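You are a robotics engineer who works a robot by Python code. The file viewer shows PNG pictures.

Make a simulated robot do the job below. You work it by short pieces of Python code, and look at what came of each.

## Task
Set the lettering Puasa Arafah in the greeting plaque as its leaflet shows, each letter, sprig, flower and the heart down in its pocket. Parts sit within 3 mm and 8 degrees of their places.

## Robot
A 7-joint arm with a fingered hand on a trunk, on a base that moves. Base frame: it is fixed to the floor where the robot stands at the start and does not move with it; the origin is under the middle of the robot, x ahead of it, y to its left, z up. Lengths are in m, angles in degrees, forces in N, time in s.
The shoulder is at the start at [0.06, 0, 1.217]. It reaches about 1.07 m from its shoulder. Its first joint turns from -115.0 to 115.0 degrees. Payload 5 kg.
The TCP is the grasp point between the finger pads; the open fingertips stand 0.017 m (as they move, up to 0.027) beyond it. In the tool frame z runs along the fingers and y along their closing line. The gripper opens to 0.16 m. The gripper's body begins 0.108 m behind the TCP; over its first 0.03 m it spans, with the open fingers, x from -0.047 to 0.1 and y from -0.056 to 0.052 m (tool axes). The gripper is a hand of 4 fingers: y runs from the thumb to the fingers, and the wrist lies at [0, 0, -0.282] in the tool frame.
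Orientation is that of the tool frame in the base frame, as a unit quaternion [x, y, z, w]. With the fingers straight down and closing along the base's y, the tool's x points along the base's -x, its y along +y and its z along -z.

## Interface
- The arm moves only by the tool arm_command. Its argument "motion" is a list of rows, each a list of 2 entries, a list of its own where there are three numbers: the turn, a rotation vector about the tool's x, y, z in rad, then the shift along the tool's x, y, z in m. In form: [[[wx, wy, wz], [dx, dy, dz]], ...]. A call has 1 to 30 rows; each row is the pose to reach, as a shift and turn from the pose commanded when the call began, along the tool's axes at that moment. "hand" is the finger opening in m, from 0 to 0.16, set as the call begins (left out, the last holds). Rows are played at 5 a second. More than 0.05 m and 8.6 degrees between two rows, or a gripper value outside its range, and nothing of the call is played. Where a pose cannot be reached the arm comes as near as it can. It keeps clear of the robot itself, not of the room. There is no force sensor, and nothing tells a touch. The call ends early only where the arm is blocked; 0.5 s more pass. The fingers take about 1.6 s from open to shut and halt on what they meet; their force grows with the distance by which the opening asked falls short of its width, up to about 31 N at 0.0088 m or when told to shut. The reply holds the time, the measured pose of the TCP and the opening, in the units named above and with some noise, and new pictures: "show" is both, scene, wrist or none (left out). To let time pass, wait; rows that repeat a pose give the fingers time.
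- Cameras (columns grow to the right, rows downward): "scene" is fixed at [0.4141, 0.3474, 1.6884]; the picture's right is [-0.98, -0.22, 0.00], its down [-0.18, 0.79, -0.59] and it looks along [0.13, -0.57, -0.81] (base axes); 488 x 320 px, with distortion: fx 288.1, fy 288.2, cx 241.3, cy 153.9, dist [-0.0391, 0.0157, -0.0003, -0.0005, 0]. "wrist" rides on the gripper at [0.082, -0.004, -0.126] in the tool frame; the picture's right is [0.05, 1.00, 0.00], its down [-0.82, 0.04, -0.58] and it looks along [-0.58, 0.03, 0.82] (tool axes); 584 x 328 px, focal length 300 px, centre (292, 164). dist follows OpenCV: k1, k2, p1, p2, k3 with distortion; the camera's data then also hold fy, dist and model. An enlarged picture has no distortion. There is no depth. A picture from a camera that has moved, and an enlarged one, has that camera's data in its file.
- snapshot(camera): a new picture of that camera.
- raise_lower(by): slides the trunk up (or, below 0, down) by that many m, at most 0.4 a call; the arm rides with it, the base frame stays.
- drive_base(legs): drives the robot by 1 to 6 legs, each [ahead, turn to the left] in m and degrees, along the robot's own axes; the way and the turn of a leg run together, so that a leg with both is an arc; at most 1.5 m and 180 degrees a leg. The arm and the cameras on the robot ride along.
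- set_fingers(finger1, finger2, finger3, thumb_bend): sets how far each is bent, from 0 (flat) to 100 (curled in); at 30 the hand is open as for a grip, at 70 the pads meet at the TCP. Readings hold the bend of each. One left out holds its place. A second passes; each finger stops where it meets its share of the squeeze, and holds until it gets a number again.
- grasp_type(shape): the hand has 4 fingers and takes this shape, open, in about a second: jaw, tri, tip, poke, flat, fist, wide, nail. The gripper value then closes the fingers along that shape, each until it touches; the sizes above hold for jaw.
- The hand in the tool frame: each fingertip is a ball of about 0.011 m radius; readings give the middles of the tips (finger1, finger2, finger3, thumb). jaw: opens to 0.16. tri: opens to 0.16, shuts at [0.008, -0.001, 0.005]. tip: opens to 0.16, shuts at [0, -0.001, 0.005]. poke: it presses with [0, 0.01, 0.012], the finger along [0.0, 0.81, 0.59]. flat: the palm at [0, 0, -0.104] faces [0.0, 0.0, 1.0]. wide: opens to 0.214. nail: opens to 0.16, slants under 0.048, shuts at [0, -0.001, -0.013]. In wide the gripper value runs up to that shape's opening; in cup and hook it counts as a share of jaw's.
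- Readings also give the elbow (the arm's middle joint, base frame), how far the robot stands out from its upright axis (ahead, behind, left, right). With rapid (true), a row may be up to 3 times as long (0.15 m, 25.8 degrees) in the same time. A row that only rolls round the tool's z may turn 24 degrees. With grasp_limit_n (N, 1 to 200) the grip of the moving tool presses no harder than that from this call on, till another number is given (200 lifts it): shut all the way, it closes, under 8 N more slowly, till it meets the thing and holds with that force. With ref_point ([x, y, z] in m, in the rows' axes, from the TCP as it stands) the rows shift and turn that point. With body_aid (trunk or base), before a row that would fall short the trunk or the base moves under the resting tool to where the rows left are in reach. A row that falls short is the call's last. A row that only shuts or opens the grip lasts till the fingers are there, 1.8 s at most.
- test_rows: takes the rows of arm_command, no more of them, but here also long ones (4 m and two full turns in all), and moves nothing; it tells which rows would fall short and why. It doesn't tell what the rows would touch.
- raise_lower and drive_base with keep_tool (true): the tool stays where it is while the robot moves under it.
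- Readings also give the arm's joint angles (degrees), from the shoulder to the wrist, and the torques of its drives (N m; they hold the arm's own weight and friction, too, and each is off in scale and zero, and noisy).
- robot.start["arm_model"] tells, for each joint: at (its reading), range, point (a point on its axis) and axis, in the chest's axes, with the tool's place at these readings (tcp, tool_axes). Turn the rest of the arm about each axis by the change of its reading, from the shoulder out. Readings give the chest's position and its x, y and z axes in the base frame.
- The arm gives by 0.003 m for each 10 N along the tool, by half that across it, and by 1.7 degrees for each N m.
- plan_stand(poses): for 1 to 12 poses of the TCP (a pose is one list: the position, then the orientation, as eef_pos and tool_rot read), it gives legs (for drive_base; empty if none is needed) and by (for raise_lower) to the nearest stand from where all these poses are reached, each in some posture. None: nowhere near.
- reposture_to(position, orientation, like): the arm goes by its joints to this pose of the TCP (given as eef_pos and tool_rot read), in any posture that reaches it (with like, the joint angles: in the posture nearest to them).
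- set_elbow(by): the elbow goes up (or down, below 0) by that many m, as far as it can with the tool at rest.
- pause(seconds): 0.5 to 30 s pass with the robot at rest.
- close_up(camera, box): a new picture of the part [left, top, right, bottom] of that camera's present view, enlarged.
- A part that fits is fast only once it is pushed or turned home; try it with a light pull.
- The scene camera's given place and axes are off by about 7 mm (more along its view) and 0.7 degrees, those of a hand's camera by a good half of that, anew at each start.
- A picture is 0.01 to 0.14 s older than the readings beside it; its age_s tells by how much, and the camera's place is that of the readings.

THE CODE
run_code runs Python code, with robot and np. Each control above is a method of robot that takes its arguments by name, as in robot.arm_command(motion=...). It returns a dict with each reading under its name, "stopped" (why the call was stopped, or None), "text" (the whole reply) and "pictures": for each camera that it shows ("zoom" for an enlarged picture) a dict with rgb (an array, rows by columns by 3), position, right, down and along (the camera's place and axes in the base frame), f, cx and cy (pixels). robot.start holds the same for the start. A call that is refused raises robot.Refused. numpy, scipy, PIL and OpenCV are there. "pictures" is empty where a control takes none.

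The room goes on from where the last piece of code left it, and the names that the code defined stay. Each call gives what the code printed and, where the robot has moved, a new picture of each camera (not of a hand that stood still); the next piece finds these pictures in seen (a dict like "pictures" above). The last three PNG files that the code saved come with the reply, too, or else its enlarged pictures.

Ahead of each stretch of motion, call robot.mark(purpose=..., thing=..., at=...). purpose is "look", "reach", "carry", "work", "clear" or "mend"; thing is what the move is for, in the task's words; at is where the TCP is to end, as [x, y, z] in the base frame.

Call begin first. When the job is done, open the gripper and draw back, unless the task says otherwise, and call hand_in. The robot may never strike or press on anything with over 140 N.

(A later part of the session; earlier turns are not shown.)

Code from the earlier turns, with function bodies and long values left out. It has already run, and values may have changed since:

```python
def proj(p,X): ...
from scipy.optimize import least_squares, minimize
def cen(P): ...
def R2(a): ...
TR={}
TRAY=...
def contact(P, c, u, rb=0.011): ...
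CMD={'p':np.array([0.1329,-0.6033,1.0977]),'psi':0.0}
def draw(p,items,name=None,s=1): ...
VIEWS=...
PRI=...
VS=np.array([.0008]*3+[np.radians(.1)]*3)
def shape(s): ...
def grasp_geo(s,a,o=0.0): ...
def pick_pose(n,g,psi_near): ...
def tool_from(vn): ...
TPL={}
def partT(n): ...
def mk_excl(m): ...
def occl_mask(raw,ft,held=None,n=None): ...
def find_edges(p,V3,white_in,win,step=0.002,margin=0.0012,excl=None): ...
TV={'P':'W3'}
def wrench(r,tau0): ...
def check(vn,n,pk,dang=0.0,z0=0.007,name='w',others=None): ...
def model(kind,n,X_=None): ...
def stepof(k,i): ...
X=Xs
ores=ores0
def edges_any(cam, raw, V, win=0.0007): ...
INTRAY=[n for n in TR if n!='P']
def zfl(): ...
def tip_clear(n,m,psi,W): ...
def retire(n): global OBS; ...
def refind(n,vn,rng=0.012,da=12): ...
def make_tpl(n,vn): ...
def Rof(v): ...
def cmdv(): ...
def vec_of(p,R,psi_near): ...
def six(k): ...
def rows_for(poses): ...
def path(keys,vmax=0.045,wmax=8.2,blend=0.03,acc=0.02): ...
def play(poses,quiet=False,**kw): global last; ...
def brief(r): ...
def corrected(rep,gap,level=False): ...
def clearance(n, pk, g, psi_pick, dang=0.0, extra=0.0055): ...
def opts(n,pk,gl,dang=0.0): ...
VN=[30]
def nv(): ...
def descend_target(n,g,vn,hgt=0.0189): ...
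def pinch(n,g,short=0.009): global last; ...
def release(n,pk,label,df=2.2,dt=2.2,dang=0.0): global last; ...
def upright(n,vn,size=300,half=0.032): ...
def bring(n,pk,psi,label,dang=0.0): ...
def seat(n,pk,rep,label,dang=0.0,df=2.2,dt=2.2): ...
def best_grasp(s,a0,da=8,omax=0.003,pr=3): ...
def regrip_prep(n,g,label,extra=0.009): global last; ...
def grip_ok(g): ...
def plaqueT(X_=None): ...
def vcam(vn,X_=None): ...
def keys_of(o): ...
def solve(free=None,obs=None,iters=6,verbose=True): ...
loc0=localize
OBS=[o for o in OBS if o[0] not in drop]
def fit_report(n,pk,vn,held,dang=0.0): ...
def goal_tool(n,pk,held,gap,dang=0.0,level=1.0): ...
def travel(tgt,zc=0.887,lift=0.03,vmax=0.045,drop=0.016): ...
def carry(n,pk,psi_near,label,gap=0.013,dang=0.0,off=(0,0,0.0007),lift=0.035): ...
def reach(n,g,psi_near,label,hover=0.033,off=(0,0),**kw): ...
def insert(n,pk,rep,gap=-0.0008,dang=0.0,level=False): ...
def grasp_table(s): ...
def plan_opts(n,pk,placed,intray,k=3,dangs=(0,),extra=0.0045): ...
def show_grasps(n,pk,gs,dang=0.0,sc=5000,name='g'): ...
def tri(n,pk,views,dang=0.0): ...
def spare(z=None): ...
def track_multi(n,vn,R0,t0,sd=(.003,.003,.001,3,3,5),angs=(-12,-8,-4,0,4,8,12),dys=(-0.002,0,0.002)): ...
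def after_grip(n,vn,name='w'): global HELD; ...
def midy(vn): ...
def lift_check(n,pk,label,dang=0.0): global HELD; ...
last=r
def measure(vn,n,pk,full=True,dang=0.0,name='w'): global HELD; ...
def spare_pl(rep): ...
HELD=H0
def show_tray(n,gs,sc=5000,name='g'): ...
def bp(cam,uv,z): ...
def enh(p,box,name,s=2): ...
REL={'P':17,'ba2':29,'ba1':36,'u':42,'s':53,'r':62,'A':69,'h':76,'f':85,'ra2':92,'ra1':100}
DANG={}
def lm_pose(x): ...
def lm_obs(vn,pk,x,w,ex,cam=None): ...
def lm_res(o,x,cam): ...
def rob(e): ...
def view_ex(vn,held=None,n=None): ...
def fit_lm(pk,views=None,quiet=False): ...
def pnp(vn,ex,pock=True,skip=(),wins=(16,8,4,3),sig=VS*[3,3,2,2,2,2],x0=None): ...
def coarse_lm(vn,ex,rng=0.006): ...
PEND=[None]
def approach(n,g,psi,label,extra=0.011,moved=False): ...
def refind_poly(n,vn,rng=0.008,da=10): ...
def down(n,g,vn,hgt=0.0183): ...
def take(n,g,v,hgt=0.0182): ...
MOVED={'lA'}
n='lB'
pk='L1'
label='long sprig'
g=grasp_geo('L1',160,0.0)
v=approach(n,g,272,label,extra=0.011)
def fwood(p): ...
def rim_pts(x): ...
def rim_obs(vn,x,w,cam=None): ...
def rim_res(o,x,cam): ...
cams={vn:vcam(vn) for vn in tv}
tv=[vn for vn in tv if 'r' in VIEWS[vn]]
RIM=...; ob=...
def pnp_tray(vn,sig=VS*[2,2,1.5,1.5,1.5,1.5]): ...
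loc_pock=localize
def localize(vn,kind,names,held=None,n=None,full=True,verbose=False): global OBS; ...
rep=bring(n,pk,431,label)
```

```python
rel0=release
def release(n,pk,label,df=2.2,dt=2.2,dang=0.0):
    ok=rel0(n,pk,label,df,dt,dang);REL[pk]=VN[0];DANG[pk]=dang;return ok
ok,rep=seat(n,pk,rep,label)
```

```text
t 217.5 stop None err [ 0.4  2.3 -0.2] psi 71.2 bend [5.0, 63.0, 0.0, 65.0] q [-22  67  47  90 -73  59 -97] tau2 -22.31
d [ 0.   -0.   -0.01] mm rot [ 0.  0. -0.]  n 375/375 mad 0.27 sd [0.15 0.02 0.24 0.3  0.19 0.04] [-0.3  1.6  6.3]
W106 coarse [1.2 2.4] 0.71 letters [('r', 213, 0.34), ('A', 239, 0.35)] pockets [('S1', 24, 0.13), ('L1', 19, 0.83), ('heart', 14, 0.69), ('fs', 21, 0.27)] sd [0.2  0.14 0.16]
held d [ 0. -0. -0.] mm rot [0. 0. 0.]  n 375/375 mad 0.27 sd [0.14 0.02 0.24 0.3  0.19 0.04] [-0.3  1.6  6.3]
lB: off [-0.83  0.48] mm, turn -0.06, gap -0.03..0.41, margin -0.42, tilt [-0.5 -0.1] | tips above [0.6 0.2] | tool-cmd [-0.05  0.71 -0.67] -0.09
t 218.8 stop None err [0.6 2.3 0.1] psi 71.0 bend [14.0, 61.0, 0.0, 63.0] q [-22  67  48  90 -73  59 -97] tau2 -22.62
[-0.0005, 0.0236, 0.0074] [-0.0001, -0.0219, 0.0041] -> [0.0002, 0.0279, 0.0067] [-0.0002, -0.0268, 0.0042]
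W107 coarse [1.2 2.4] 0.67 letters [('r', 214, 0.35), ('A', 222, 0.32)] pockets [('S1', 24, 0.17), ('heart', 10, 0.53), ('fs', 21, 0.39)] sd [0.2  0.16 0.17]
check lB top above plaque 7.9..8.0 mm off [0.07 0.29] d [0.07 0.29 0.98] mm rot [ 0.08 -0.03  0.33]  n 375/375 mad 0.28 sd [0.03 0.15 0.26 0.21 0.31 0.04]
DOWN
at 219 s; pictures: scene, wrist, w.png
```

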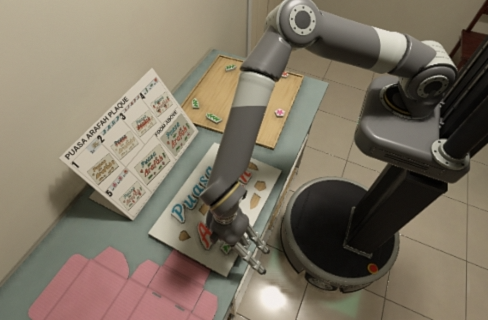

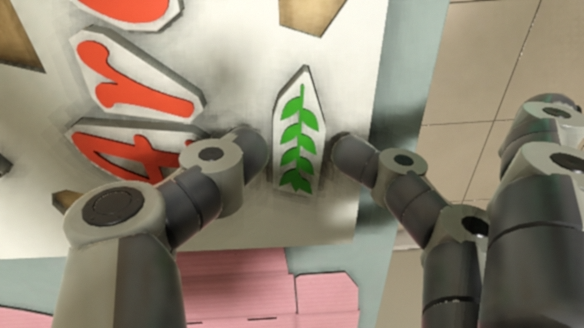

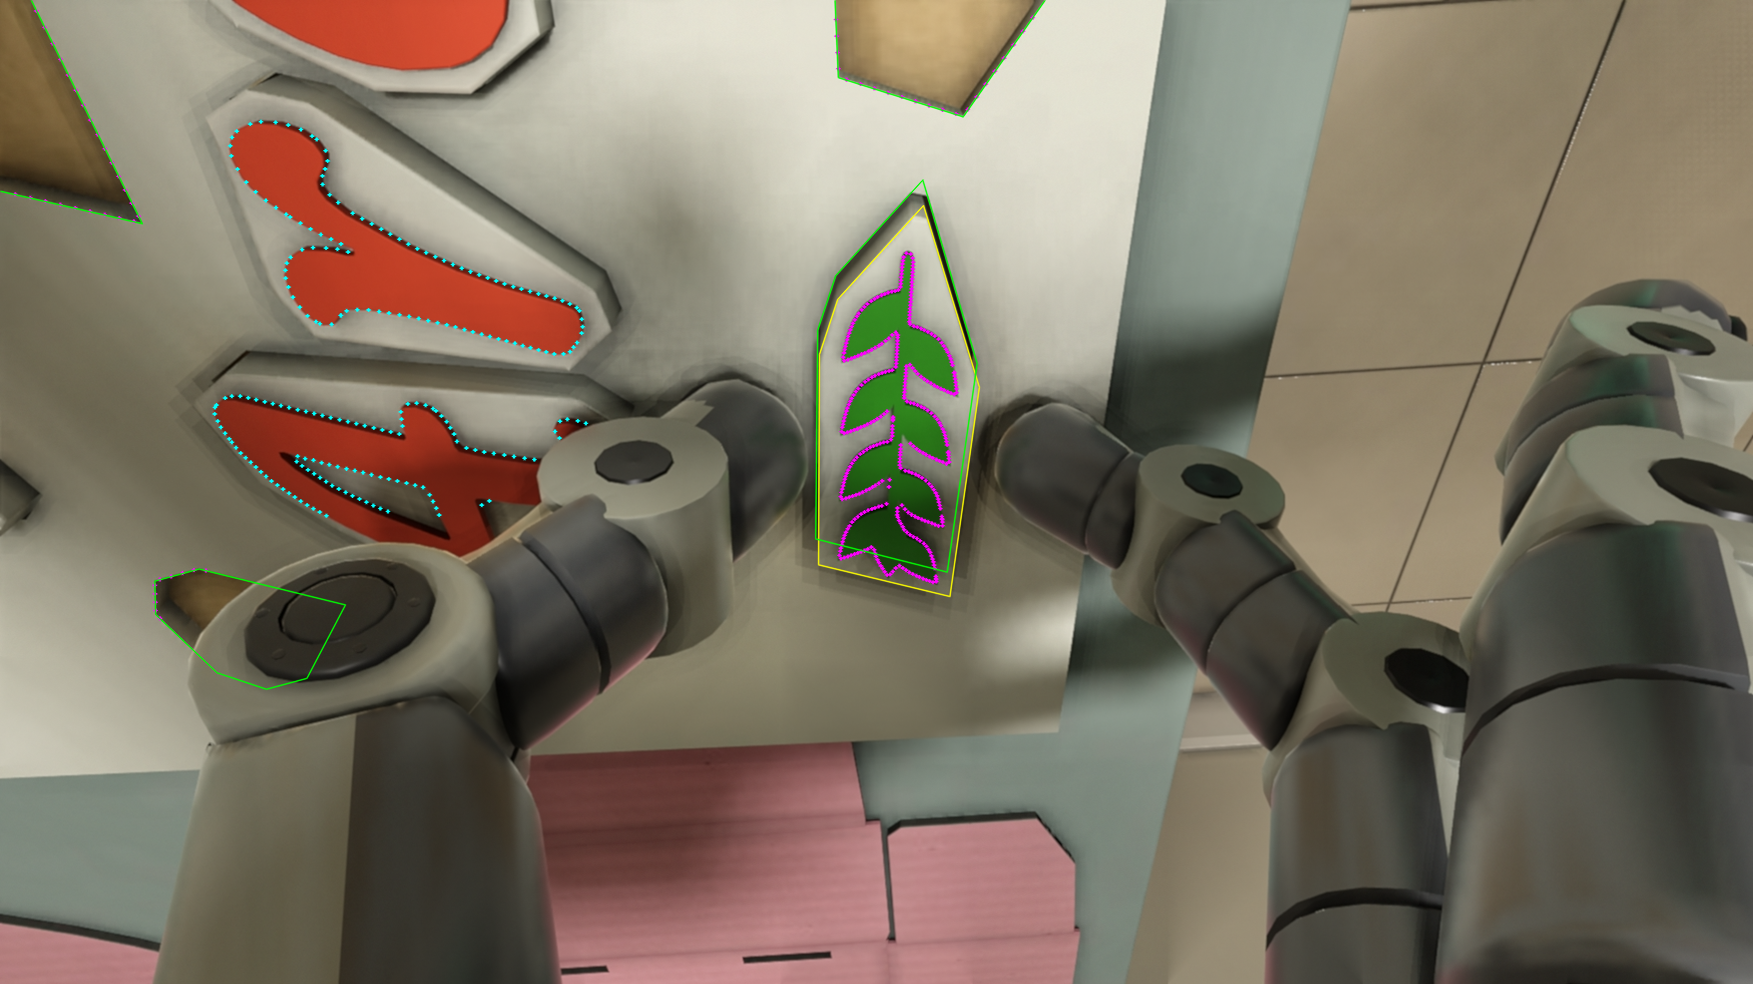

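```python
def reach(n,g,psi_near,label,hover=0.033,off=(0,0),lift=0.03,**kw):
    m,psi=pick_pose(n,g,psi_near);pth=travel(np.r_[m[0]+off[0],m[1]+off[1],zfl()+0.019+hover,psi,0,0],drop=0,lift=lift)
    robot.mark(purpose='reach',thing=label,at=[m[0],m[1],zfl()+0.0183])
    return play(pth,**kw)
def approach(n,g,psi,label,extra=0.011,moved=False,pre=False):
    f=last['fingertips'];cur=f[1][1]-f[3][1]-0.024;want=float(g['w']+extra);PEND[0]=None
    if pre: play(path([cmdv()+[0,0,0.028,0,0,0]],vmax=0.02,acc=0.012));reach(n,g,psi,label,lift=0.01,hand=want)
    elif want>=cur-0.001: reach(n,g,psi,label,hand=want)
    else: reach(n,g,psi,label);PEND[0]=want
    v=nv()
    if moved: refind_poly(n,v);MOVED.discard(n)
    it=localize(v,'part',[k for k in INTRAY if k not in MOVED]);TV[n]=v;print('tpl',make_tpl(n,v))
    it.append(('pts',proj(vcam(v),TPL[n][0]@partT(n)[0].T+partT(n)[1]),(0,255,255)))
    draw(VIEWS[v]['p'],it,'hov');print(last['fingertips'][1],last['fingertips'][3],[(o[2],len(o[3])) for o in OBS if o[0]==v]);return v
def trunc(s,d=0.002):
    S=shape(s);m=len(S);ang=[np.dot(*(lambda a,b:(a/np.linalg.norm(a),b/np.linalg.norm(b)))(S[i-1]-S[i],S[(i+1)%m]-S[i])) for i in range(m)];i=int(np.argmax(ang))
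    a=S[i-1]-S[i];b=S[(i+1)%m]-S[i];a/=np.linalg.norm(a);b/=np.linalg.norm(b);c=np.sqrt((1+ang[i])/2)
    return np.vstack([S[:i],S[i]+a*d/c,S[i]+b*d/c,S[i+1:]])
def grasp_t(s,a,o=0.0):
    S=trunc(s);c=cen(S);u=R2(a)[:,0];v=R2(a)[:,1]
    (d1,n1),(d2,n2)=contact(S,c+v*o,u,0.012),contact(S,c+v*o,-u,0.012)
    return dict(mid=c+v*o+u*(d1-d2)/2,w=d1+d2-0.024,n=(round(n1),round(n2)),a=a)
for a in(62,64,66,68,70):print(a,[grasp_t('L1',a,o)['n'] for o in(-0.002,-0.001,0,0.001,0.002)])
for a in(66,68,70,72,74):print(a,[grasp_t('S1',a,o)['n'] for o in(-0.002,-0.001,0,0.001,0.002)])
```

```text
62 [(-8, -6), (-8, -11), (-8, -16), (-8, -21), (-8, -26)]
64 [(-10, -3), (-10, -4), (-10, -9), (-10, -14), (-10, -19)]
66 [(-12, -3), (-12, -5), (-12, -5), (-12, -7), (-12, -12)]
68 [(-14, 3), (-14, -1), (-14, -6), (-14, -7), (-14, -7)]
70 [(-16, 10), (-16, 5), (-16, 1), (-16, -4), (-16, -9)]
66 [(-8, -2), (-8, -7), (-8, -12), (-8, -17), (-8, -22)]
68 [(-10, -2), (-10, -2), (-10, -6), (-10, -11), (-10, -16)]
70 [(-12, -3), (-12, -4), (-12, -4), (-12, -6), (-12, -10)]
72 [(-14, 3), (-14, -2), (-14, -6), (-14, -6), (-14, -6)]
74 [(-16, 9), (-16, 4), (-16, -1), (-16, -6), (-16, -8)]
at 219 s; pictures: none, as the robot has not moved
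```

```python
n='lA';pk='L2';label='long sprig';g=grasp_t('L1',66,0.0);clearance(n,pk,g,425)
v=approach(n,g,425,label,extra=0.011,moved=True,pre=True);spare(zfl()+0.018)
```

```text
lA->L2 a=66 w=71.5 n=(-12, -5) psi 425 -> 601 | tray f,t [119.8  13.8] rim [11.  38.5] | plaque f,t [39.8 22. ] | leaflet 67 119
t 219.9 stop None err [ 0.2  0.8 -2. ] psi 71.1 bend [13.0, 61.0, 0.0, 64.0] q [-21  65  49  90 -72  62 -99] tau2 -22.04
to [  0.7087  -0.4158   0.8616 425.0294   0.       0.    ] 14 rows, bow 0.00, leaflet 35.1 mm, every row is in reach
t 223.3 stop None err [ 0.5  0.1 -2.3] psi 65.3 bend [1.0, 49.0, 1.0, 49.0] q [  23   65   45   83  -69   63 -146] tau2 -23.42
refind lA 0.35 [-3.8 -5.6 -2. ]
W108 coarse [-0.8  0.4] 0.35 n 148 mad 0.70 v [-0.2 -0.4  0.3] [ 0.    0.02 -0.24]
  rim 15 mad 1.17 v [ 0.2 -0.7  0.4] tool sd [0.09 0.13 0.15]
  rim 15 mad 1.38 v [ 0.3 -0.4  0.2] tool sd [0.08 0.1  0.13]
tpl 397
[0.0, 0.0516, 0.0064] [-0.0005, -0.0533, 0.0039] [('sA', 70), ('lA', 78)]
finger 1 [0.03, 0.124, -0.0152] bottom z 0.8309 over floor 21.4 nearest (0.08368770519118732, 'lA') rim -30.9
finger 3 [-0.0308, 0.1243, -0.015] bottom z 0.8311 over floor 21.6 nearest (0.0935938889956103, 'lA') rim 27.8
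at 223 s; pictures: scene, wrist, hov.png
```

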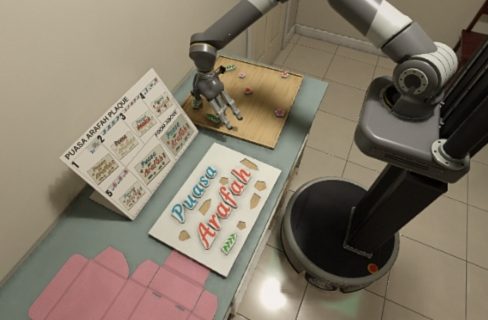

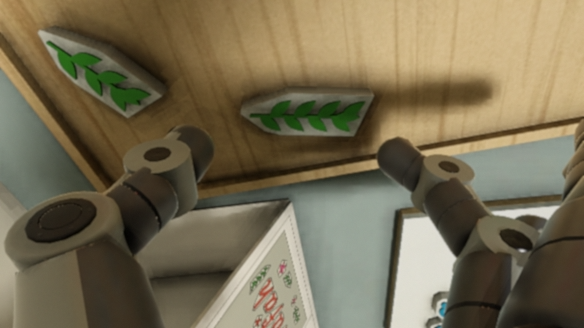

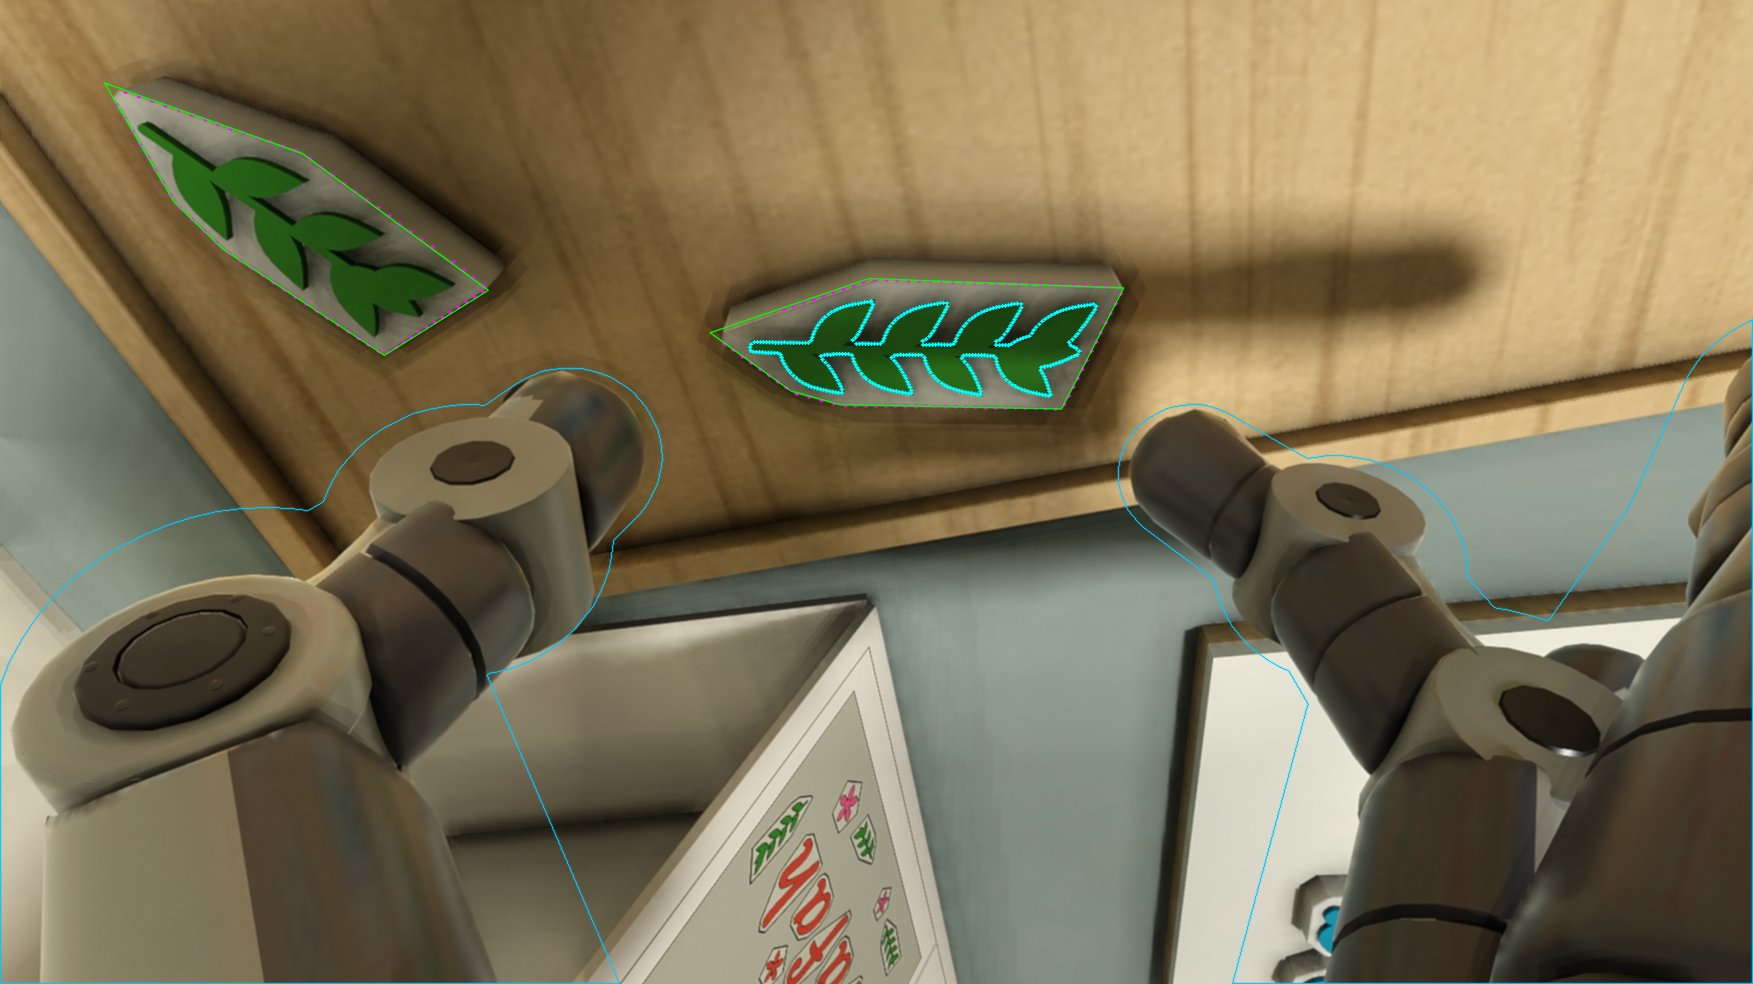

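```python
if take(n,g,v):
    print(lift_check(n,pk,label),HELD[1])
```

```text
shift [ -5.3  -4.8 -31.1] -1.88 nearest sA 12.6 mm, rim 14.5 mm
t 224.7 stop None err [-0.3 -0.5 -1.3] psi 63.5 bend [1.0, 49.0, 1.0, 49.0] q [  23   67   43   84  -70   60 -143] tau2 -22.74
W109 coarse [-0.2 -0.8] 0.28 n 107 mad 0.43 v [-0.4  0.3  1. ] [ 0.04  0.04 -0.33]
  rim 0  v [-0.4  0.3  1. ] tool sd [0.06 0.13 0.14]
tool-floor 19.7 aim in tool [-0.1 -1.1] tips [[0.03, 0.124, -0.0152], [0.0, 0.0516, 0.0064], [-0.0308, 0.1243, -0.015], [-0.0005, -0.0533, 0.0039]]
t 225.3 stop None err [-1.2  0.1  0.5] psi 63.5 bend [1.0, 49.0, 1.0, 49.0] q [  23   67   43   84  -70   60 -143] tau2 -23.25
W110 coarse [1.  0.4] 0.27 n 106 mad 0.42 v [ 0.1 -0.9  0.6] [ 0.07  0.03 -0.25]
  rim 0  v [ 0.  -0.9  0.6] tool sd [0.06 0.13 0.14]
tool-floor 18.5
t 226.4 stop None err [-0.9  0.3  0.4] psi 63.5 bend [0.0, 52.0, 0.0, 54.0] q [  23   67   43   83  -70   60 -143] tau2 -23.4
N 54.6 [0.0006, 0.0465, 0.0068] [0.0005, -0.0441, 0.0045] centres-w 19.1
d [ 0.    0.   -0.01] mm rot [0.02 0.   0.01]  n 387/397 mad 0.23 sd [0.08 0.02 0.11 0.21 0.25 0.14] [0.4 5.5 6.1]
moved in pinch [ 0.4  1.8 -0.3] [ 0.3 -0.1 -0.4] seen 0.97
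t 227.4 stop None err [-1.3  0.6  0.3] psi 63.5 bend [0.0, 52.0, 0.0, 55.0] q [  23   66   43   84  -69   60 -144] tau2 -24.38
[[0.0302, 0.1264, -0.016], [0.0, 0.0472, 0.0062], [-0.0308, 0.1243, -0.015], [0.0004, -0.0439, 0.0038]]
d [-0.  0.  0.] mm rot [ 0. -0.  0.]  n 390/397 mad 0.27 sd [0.08 0.02 0.11 0.21 0.26 0.14] [0.4 6.7 6.3]
moved in lift [0.1 1.2 0.2] [ 0.5  0.1 -0. ]
True [0.0004 0.0067 0.0063]
at 227 s; pictures: scene, wrist, w.png
```

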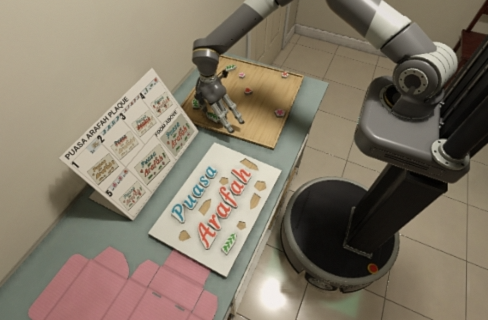

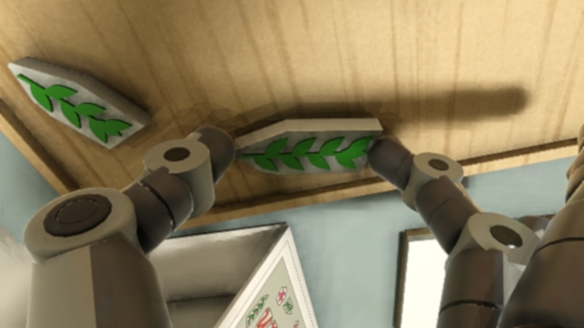

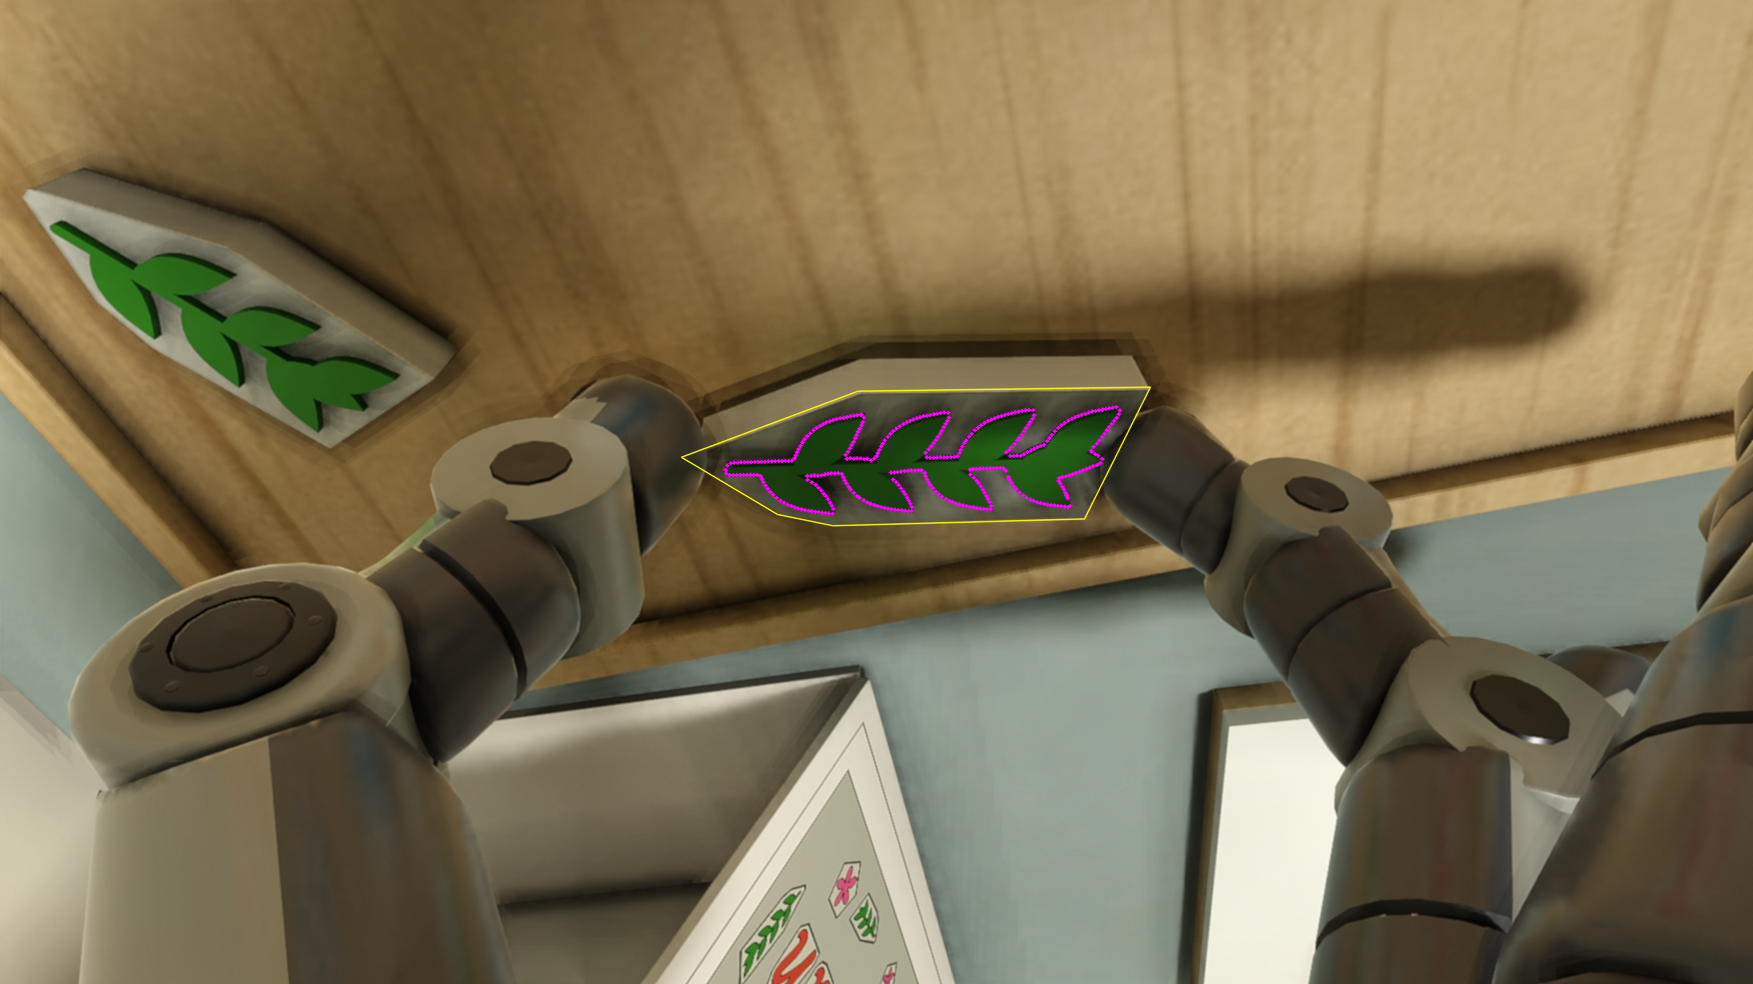

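```python
rep=bring(n,pk,241,label);spare_pl(rep)
```

```text
to [  0.5042  -0.2284   0.8465 240.9368   0.       0.    ] 26 rows, bow 0.00, leaflet 76.4 mm, would fall short: row 25, 26 (row 25: joint 7 at its end (1 is at the shoulder); short by 0.004 m and 99.0 degrees; another posture of the arm reaches the last pose; with body_aid the robot looks for a place from which the rows are in reach)
Traceback (most recent call last):
  File "code136", line 1, in <module>
    rep=bring(n,pk,241,label);spare_pl(rep)
  File "code69", line 10, in bring
    carry(n,pk,psi,label,dang=dang);v=nv();return measure(v,n,pk,dang=dang)
    ~~~~~^^^^^^^^^^^^^^^^^^^^^^^^^^
  File "code78", line 36, in carry
    p,Rt=goal_tool(n,pk,HELD,gap,dang);pth=travel(vec_of(p+off,Rt,psi_near),lift=lift)
                                           ~~~~~~^^^^^^^^^^^^^^^^^^^^^^^^^^^^^^^^^^^^^
  File "code78", line 33, in travel
    assert lf>0.004 and tr.startswith('every')
           ^^^^^^^^^^^^^^^^^^^^^^^^^^^^^^^^^^^
AssertionError
at 227 s; pictures: scene, wrist
```

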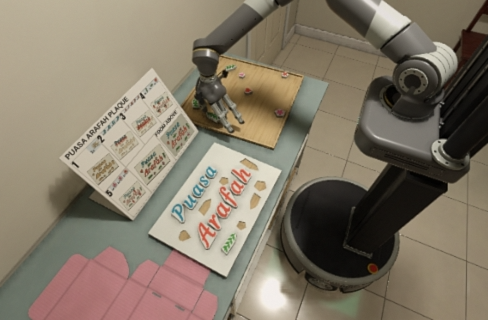

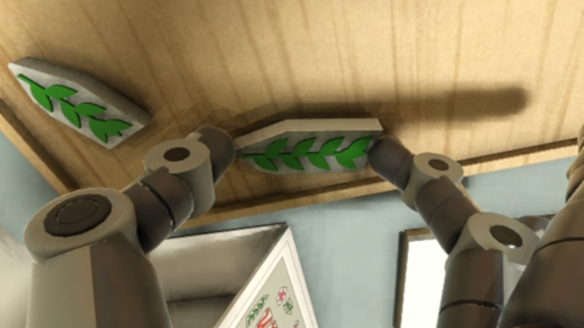

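```python
rows0=rows_for
def rows_for(poses):
    rows=rows0(poses);prev=np.zeros(3);out=[]
    for w,d in rows:
        w=np.array(w);a=np.linalg.norm(w)
        if a>1:
            w2=w-2*np.pi*w/a
            if np.linalg.norm(w2-prev)<np.linalg.norm(w-prev):w=w2
        out.append([w.tolist(),d]);prev=w
    return out
p,Rt=goal_tool(n,pk,HELD,0.013,0);pth=travel(vec_of(p+[0,0,0.0007],Rt,241),lift=0.035);print(np.round(np.degrees([r_[0] for r_ in rows_for(pth)][-6:]),1))
```

```text
to [  0.5042  -0.2284   0.8465 240.9368   0.       0.    ] 26 rows, bow 0.00, leaflet 76.4 mm, every row is in reach
[[  0.    0.  153.3]
 [  0.    0.  161.2]
 [  0.    0.  169.1]
 [  0.    0.  176.9]
 [  0.    0.  182.1]
 [  0.    0.  182.2]]
at 227 s; pictures: scene, wrist
```

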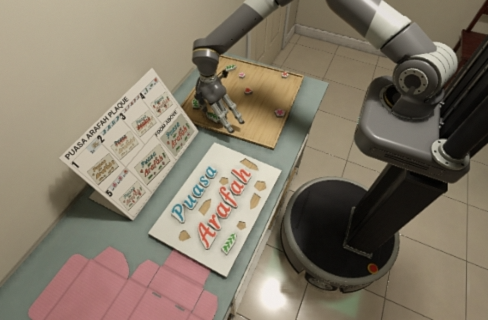

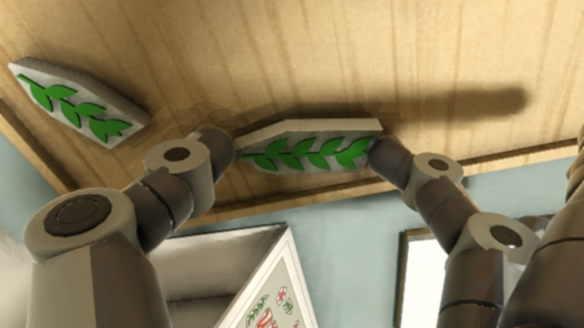

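```python
rep=bring(n,pk,241,label);spare_pl(rep)
```

```text
to [  0.5042  -0.2284   0.8465 240.9368   0.       0.    ] 26 rows, bow 0.00, leaflet 76.4 mm, every row is in reach
t 232.9 stop None err [-0.2 -0.  -3.7] psi 241.1 bend [0.0, 52.0, 0.0, 55.0] q [-15  41  14 121 -33  24  63] tau2 -18.8
d [-0.  0.  0.] mm rot [ 0. -0.  0.]  n 387/397 mad 0.29 sd [0.08 0.02 0.12 0.21 0.26 0.14] [0.5 6.8 6.5]
W113 coarse [-0.   0.6] 0.93 letters [('h', 305, 0.59)] pockets [('L2', 24, 0.19), ('fb', 54, 0.15)] sd [0.28 0.3  0.13]
held d [ 0.04 -0.   -0.07] mm rot [-0.01  0.03  0.02]  n 387/397 mad 0.29 sd [0.08 0.02 0.12 0.21 0.26 0.14] [0.5 6.8 6.4]
lA: off [ 0.7  -1.47] mm, turn -0.02, gap 10.44..11.84, margin -0.93, tilt [1.2 0.6] | tips above [12.1 12.4] | tool-cmd [ 0.72 -1.4  -2.41] -0.04
finger 1 bend 0.0 over plaque at seat 24.0 [(0.0767, 'ba2'), (0.0963, 'h')]
finger 3 bend 0.0 over plaque at seat 23.7 [(0.1265, 'h'), (0.136, 'ba2')]
at 233 s; pictures: scene, wrist, w.png
```

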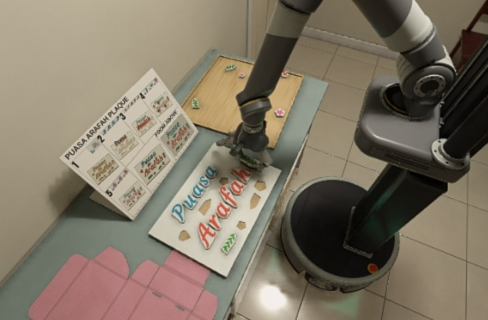

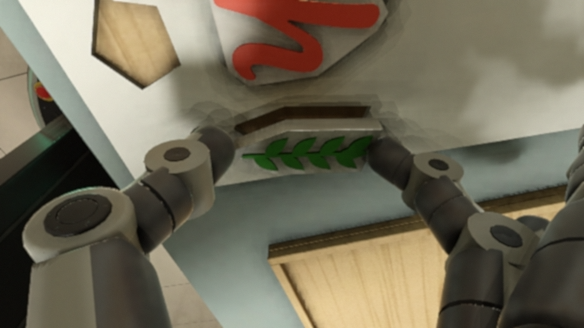

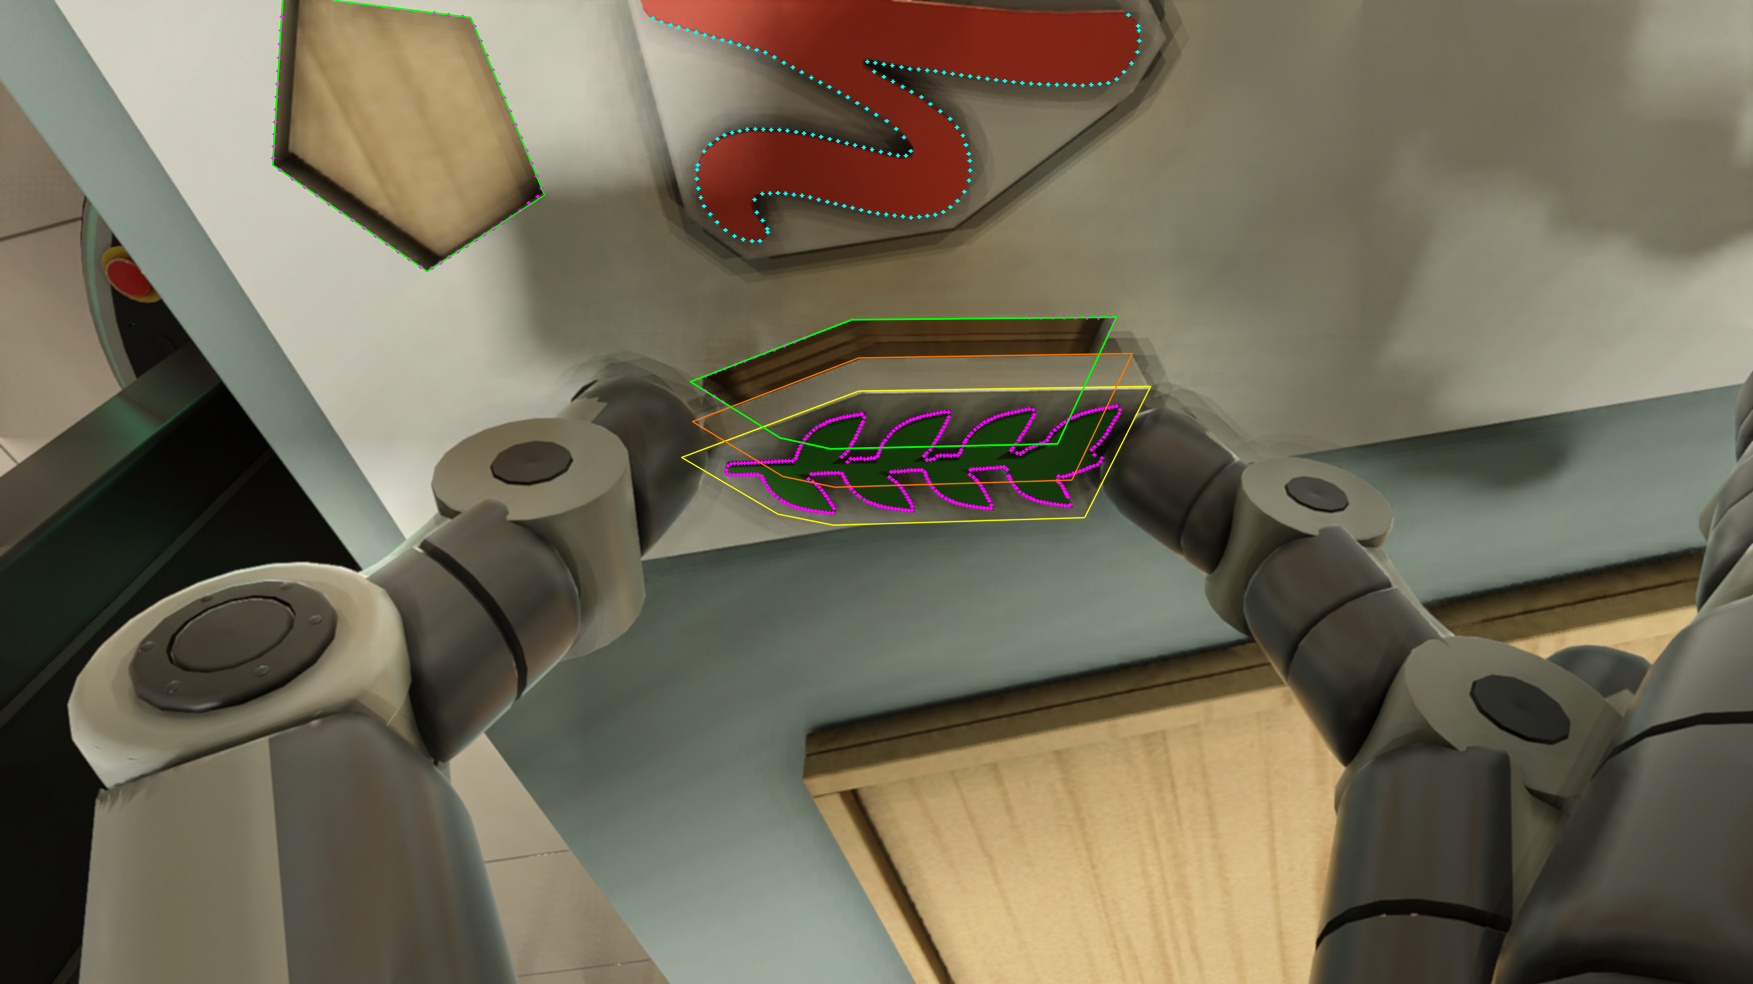

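```python
ok,rep=seat(n,pk,rep,label)
```

```text
t 233.9 stop None err [ 0.5 -0.5 -1.6] psi 240.9 bend [0.0, 52.0, 0.0, 55.0] q [-16  42  12 122 -33  19  65] tau2 -18.42
d [-0.  0.  0.] mm rot [ 0.01 -0.    0.01]  n 388/397 mad 0.28 sd [0.08 0.02 0.12 0.21 0.26 0.14] [0.5 6.8 6.4]
W114 coarse [-0.   1.2] 0.94 letters [('h', 375, 0.7)] pockets [('fb', 65, 0.14)] sd [0.29 0.33 0.21]
held d [-0.  0.  0.] mm rot [-0. -0. -0.]  n 387/397 mad 0.29 sd [0.08 0.02 0.12 0.21 0.26 0.14] [0.5 6.8 6.4]
lA: off [0.1  0.64] mm, turn -0.01, gap -0.39..-0.23, margin -0.11, tilt [-0.1 -0.3] | tips above [1.1 0.3] | tool-cmd [ 0.85 -0.74 -1.46] -0.11
t 234.9 stop None err [ 0.6 -0.5 -1.4] psi 240.9 bend [0.0, 49.0, 0.0, 51.0] q [-16  42  12 122 -33  19  66] tau2 -18.22
[0.0, 0.0472, 0.0062] [0.0004, -0.0439, 0.0038] -> [0.0, 0.0528, 0.0063] [0.0003, -0.0501, 0.0042]
W115 coarse [-0.   1.2] 0.94 letters [('h', 376, 0.7)] pockets [('fb', 65, 0.15)] sd [0.29 0.33 0.21]
check lA top above plaque 8.5..8.9 mm off [-0.13  0.47] d [-0.13  0.47  1.71] mm rot [-0.4   0.34 -0.16]  n 392/397 mad 0.19 sd [0.03 0.07 0.11 0.25 0.23 0.13]
DOWN
at 235 s; pictures: scene, wrist, w.png
```

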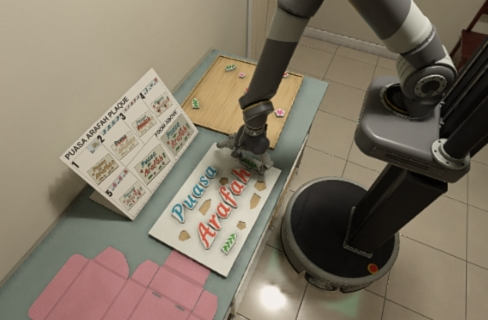

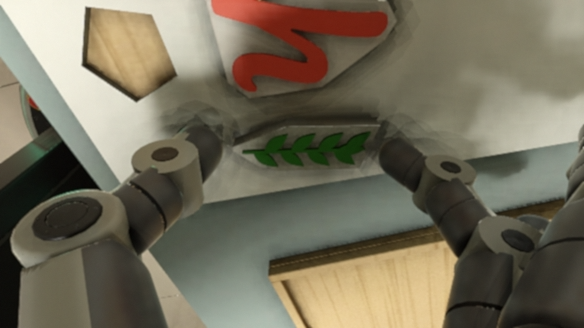

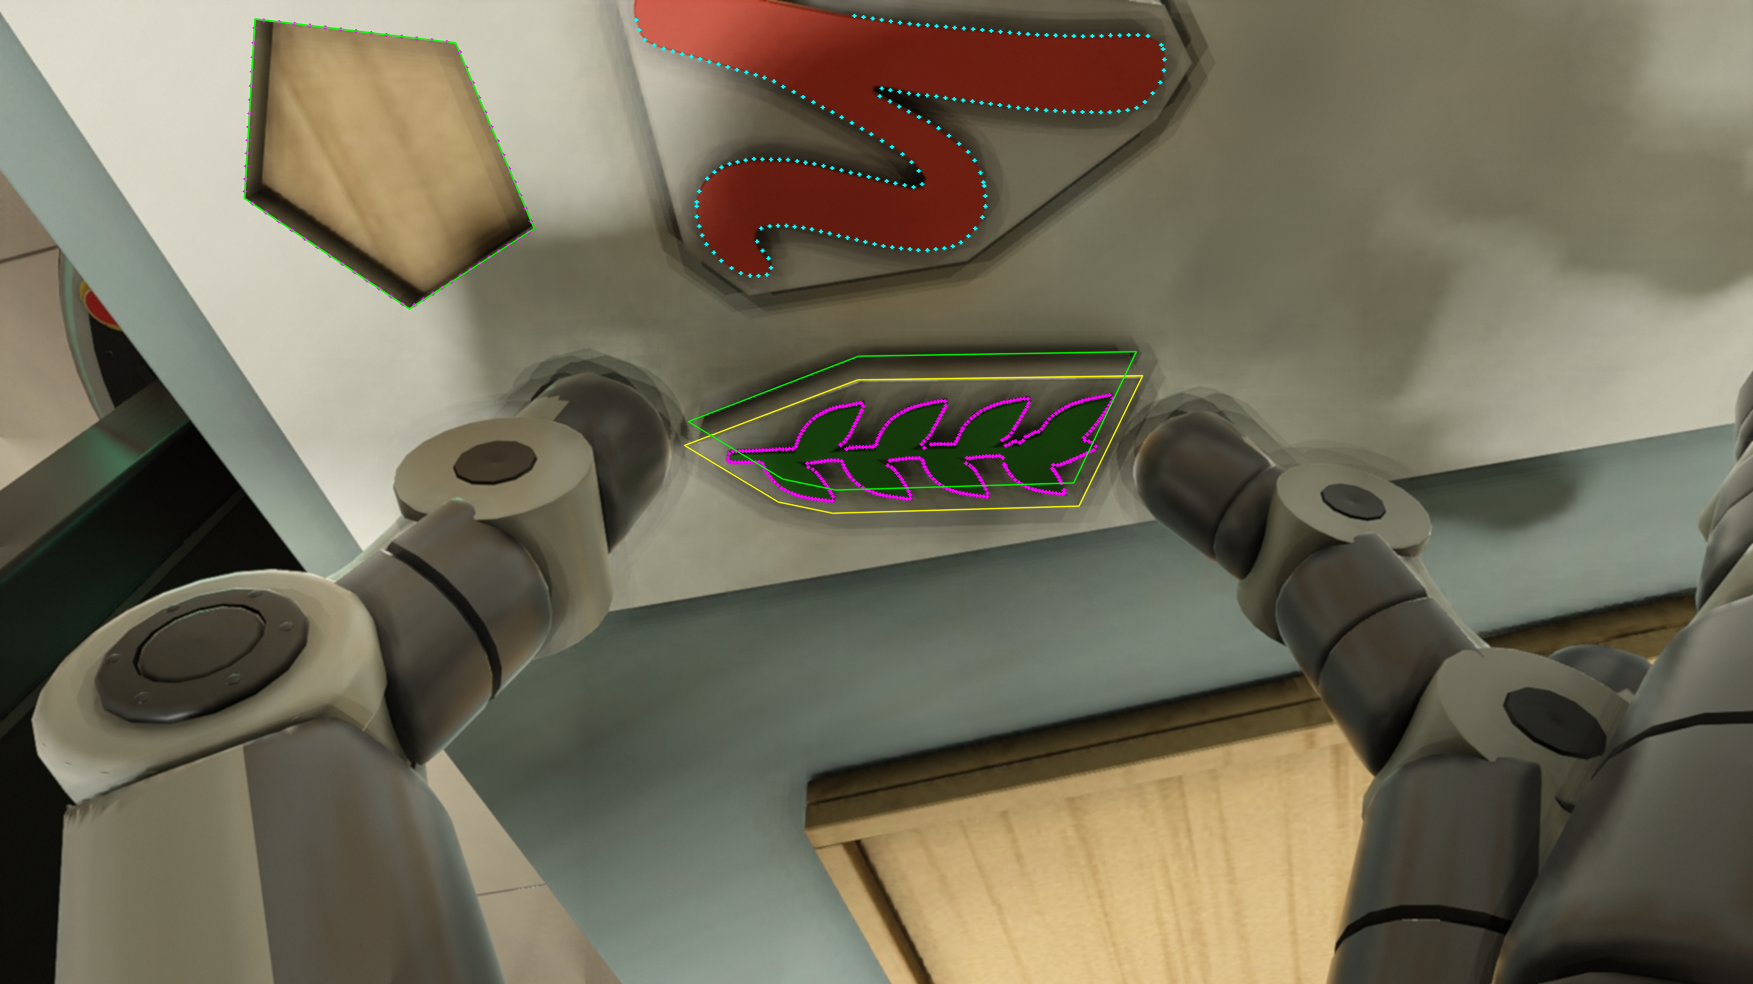

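```python
n='sA';pk='S2';label='short sprig';g=grasp_geo('S1',164,0.0);clearance(n,pk,g,114)
m,psi=pick_pose(n,g,114); print(m,psi)
e=TRAY[3]-TRAY[2];e/=np.linalg.norm(e);wn=np.array([e[1],-e[0]]);w0=(TRAY+(X['t_A'][:2]-TR['A'][:2]))[2]@wn+0.082
HANDPTS=np.array([[0.03,0.126,-0.016,.012],[-0.03,0.126,-0.016,.012],[0,-0.06,0.004,.015],[0,-0.08,-0.05,.025],[0.1,0,-0.126,.035]])
def wall_room(q):
    P=HANDPTS[:,:3]@Rof(six(q)).T+q[:3];return (w0-P[:,:2]@wn-HANDPTS[:,3]).min()
sv=dict(CMD);CMD['p']=CMD['p']+[0,0,0.028]
try:
    pth=travel(np.r_[m,zfl()+0.052,psi,0,0],drop=0,lift=0.01)
finally: CMD.update(sv)
print(np.round([wall_room(q)*1e3 for q in pth]))
```

```text
sA->S2 a=164 w=26.5 n=(0, 1) psi 114 -> 258 | tray f,t [181.6 240.3] rim [62.6  9. ] | plaque f,t [20.3 64.6] | leaflet 59 194
[ 0.7979 -0.4806] 114.51670971248976
to [  0.7979  -0.4806   0.8615 114.5167   0.       0.    ] 19 rows, bow 0.14, leaflet 16.3 mm, every row is in reach
[321. 329. 340. 347. 350. 336. 320. 306. 290. 268. 240. 213. 188. 165. 139. 106.  71.  47.  38.]
at 235 s; pictures: scene, wrist
```

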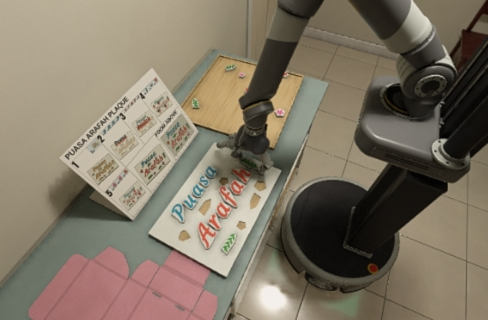

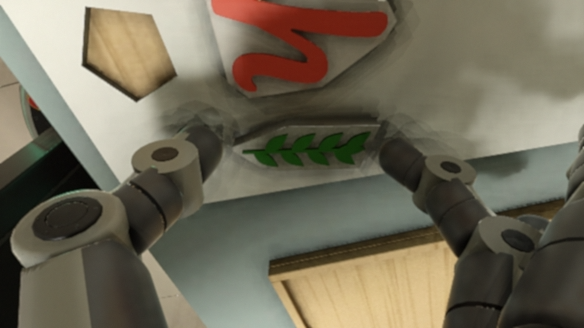

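```python
HANDPTS=np.array([[.03,.126,-.015,.012],[-.03,.126,-.015,.012],[.03,.11,-.04,.015],[-.03,.11,-.04,.015],[.03,.095,-.07,.016],[-.03,.095,-.07,.016],[.09,0,-.135,.025],[0,-.075,-.05,.02],[-.04,0,-.15,.03]])
sv=dict(CMD);CMD['p']=CMD['p']+[0,0,0.028]
try:
    pth=travel(np.r_[m,zfl()+0.052,psi,0,0],drop=0,lift=0.01)
finally: CMD.update(sv)
wr=min(wall_room(q) for q in pth);print('wall',wr);assert wr>0.02
v=approach(n,g,114,label,extra=0.011,pre=True);spare(zfl()+0.018)
```

```text
to [  0.7979  -0.4806   0.8615 114.5167   0.       0.    ] 18 rows, bow 0.07, leaflet 16.1 mm, every row is in reach
wall 0.04703118149768461
t 235.7 stop None err [ 0.1  1.2 -0.3] psi 241.1 bend [0.0, 49.0, 0.0, 52.0] q [-13  38  16 123 -34  23  64] tau2 -17.56
to [  0.7979  -0.4806   0.8615 114.5167   0.       0.    ] 18 rows, bow 0.07, leaflet 16.1 mm, every row is in reach
t 239.7 stop None err [-1.4  0.1 -2.2] psi 114.7 bend [1.0, 61.0, 3.0, 61.0] q [ -6  69 -11  54  -6  68 121] tau2 -27.56
W116 coarse [ 1.  -0.2] 0.36 n 62 mad 0.25 v [ 0.5  0.6 -0.5] [-0.03  0.03  0.  ]
  rim 0  v [ 0.5  0.7 -0.5] tool sd [0.13 0.19 0.32]
  rim 0  v [ 0.5  0.7 -0.5] tool sd [0.13 0.19 0.32]
tpl 294
[-0.0005, 0.0292, 0.0064] [-0.0001, -0.03, 0.004] [('sA', 62)]
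finger 1 [0.0296, 0.1246, -0.0145] bottom z 0.8308 over floor 21.3 nearest (0.095071854385042, 'heart') rim -135.1
finger 3 [-0.0304, 0.1223, -0.0118] bottom z 0.8284 over floor 18.9 nearest (0.10900741498004661, 'sA') rim -128.0
at 240 s; pictures: scene, wrist, hov.png
```

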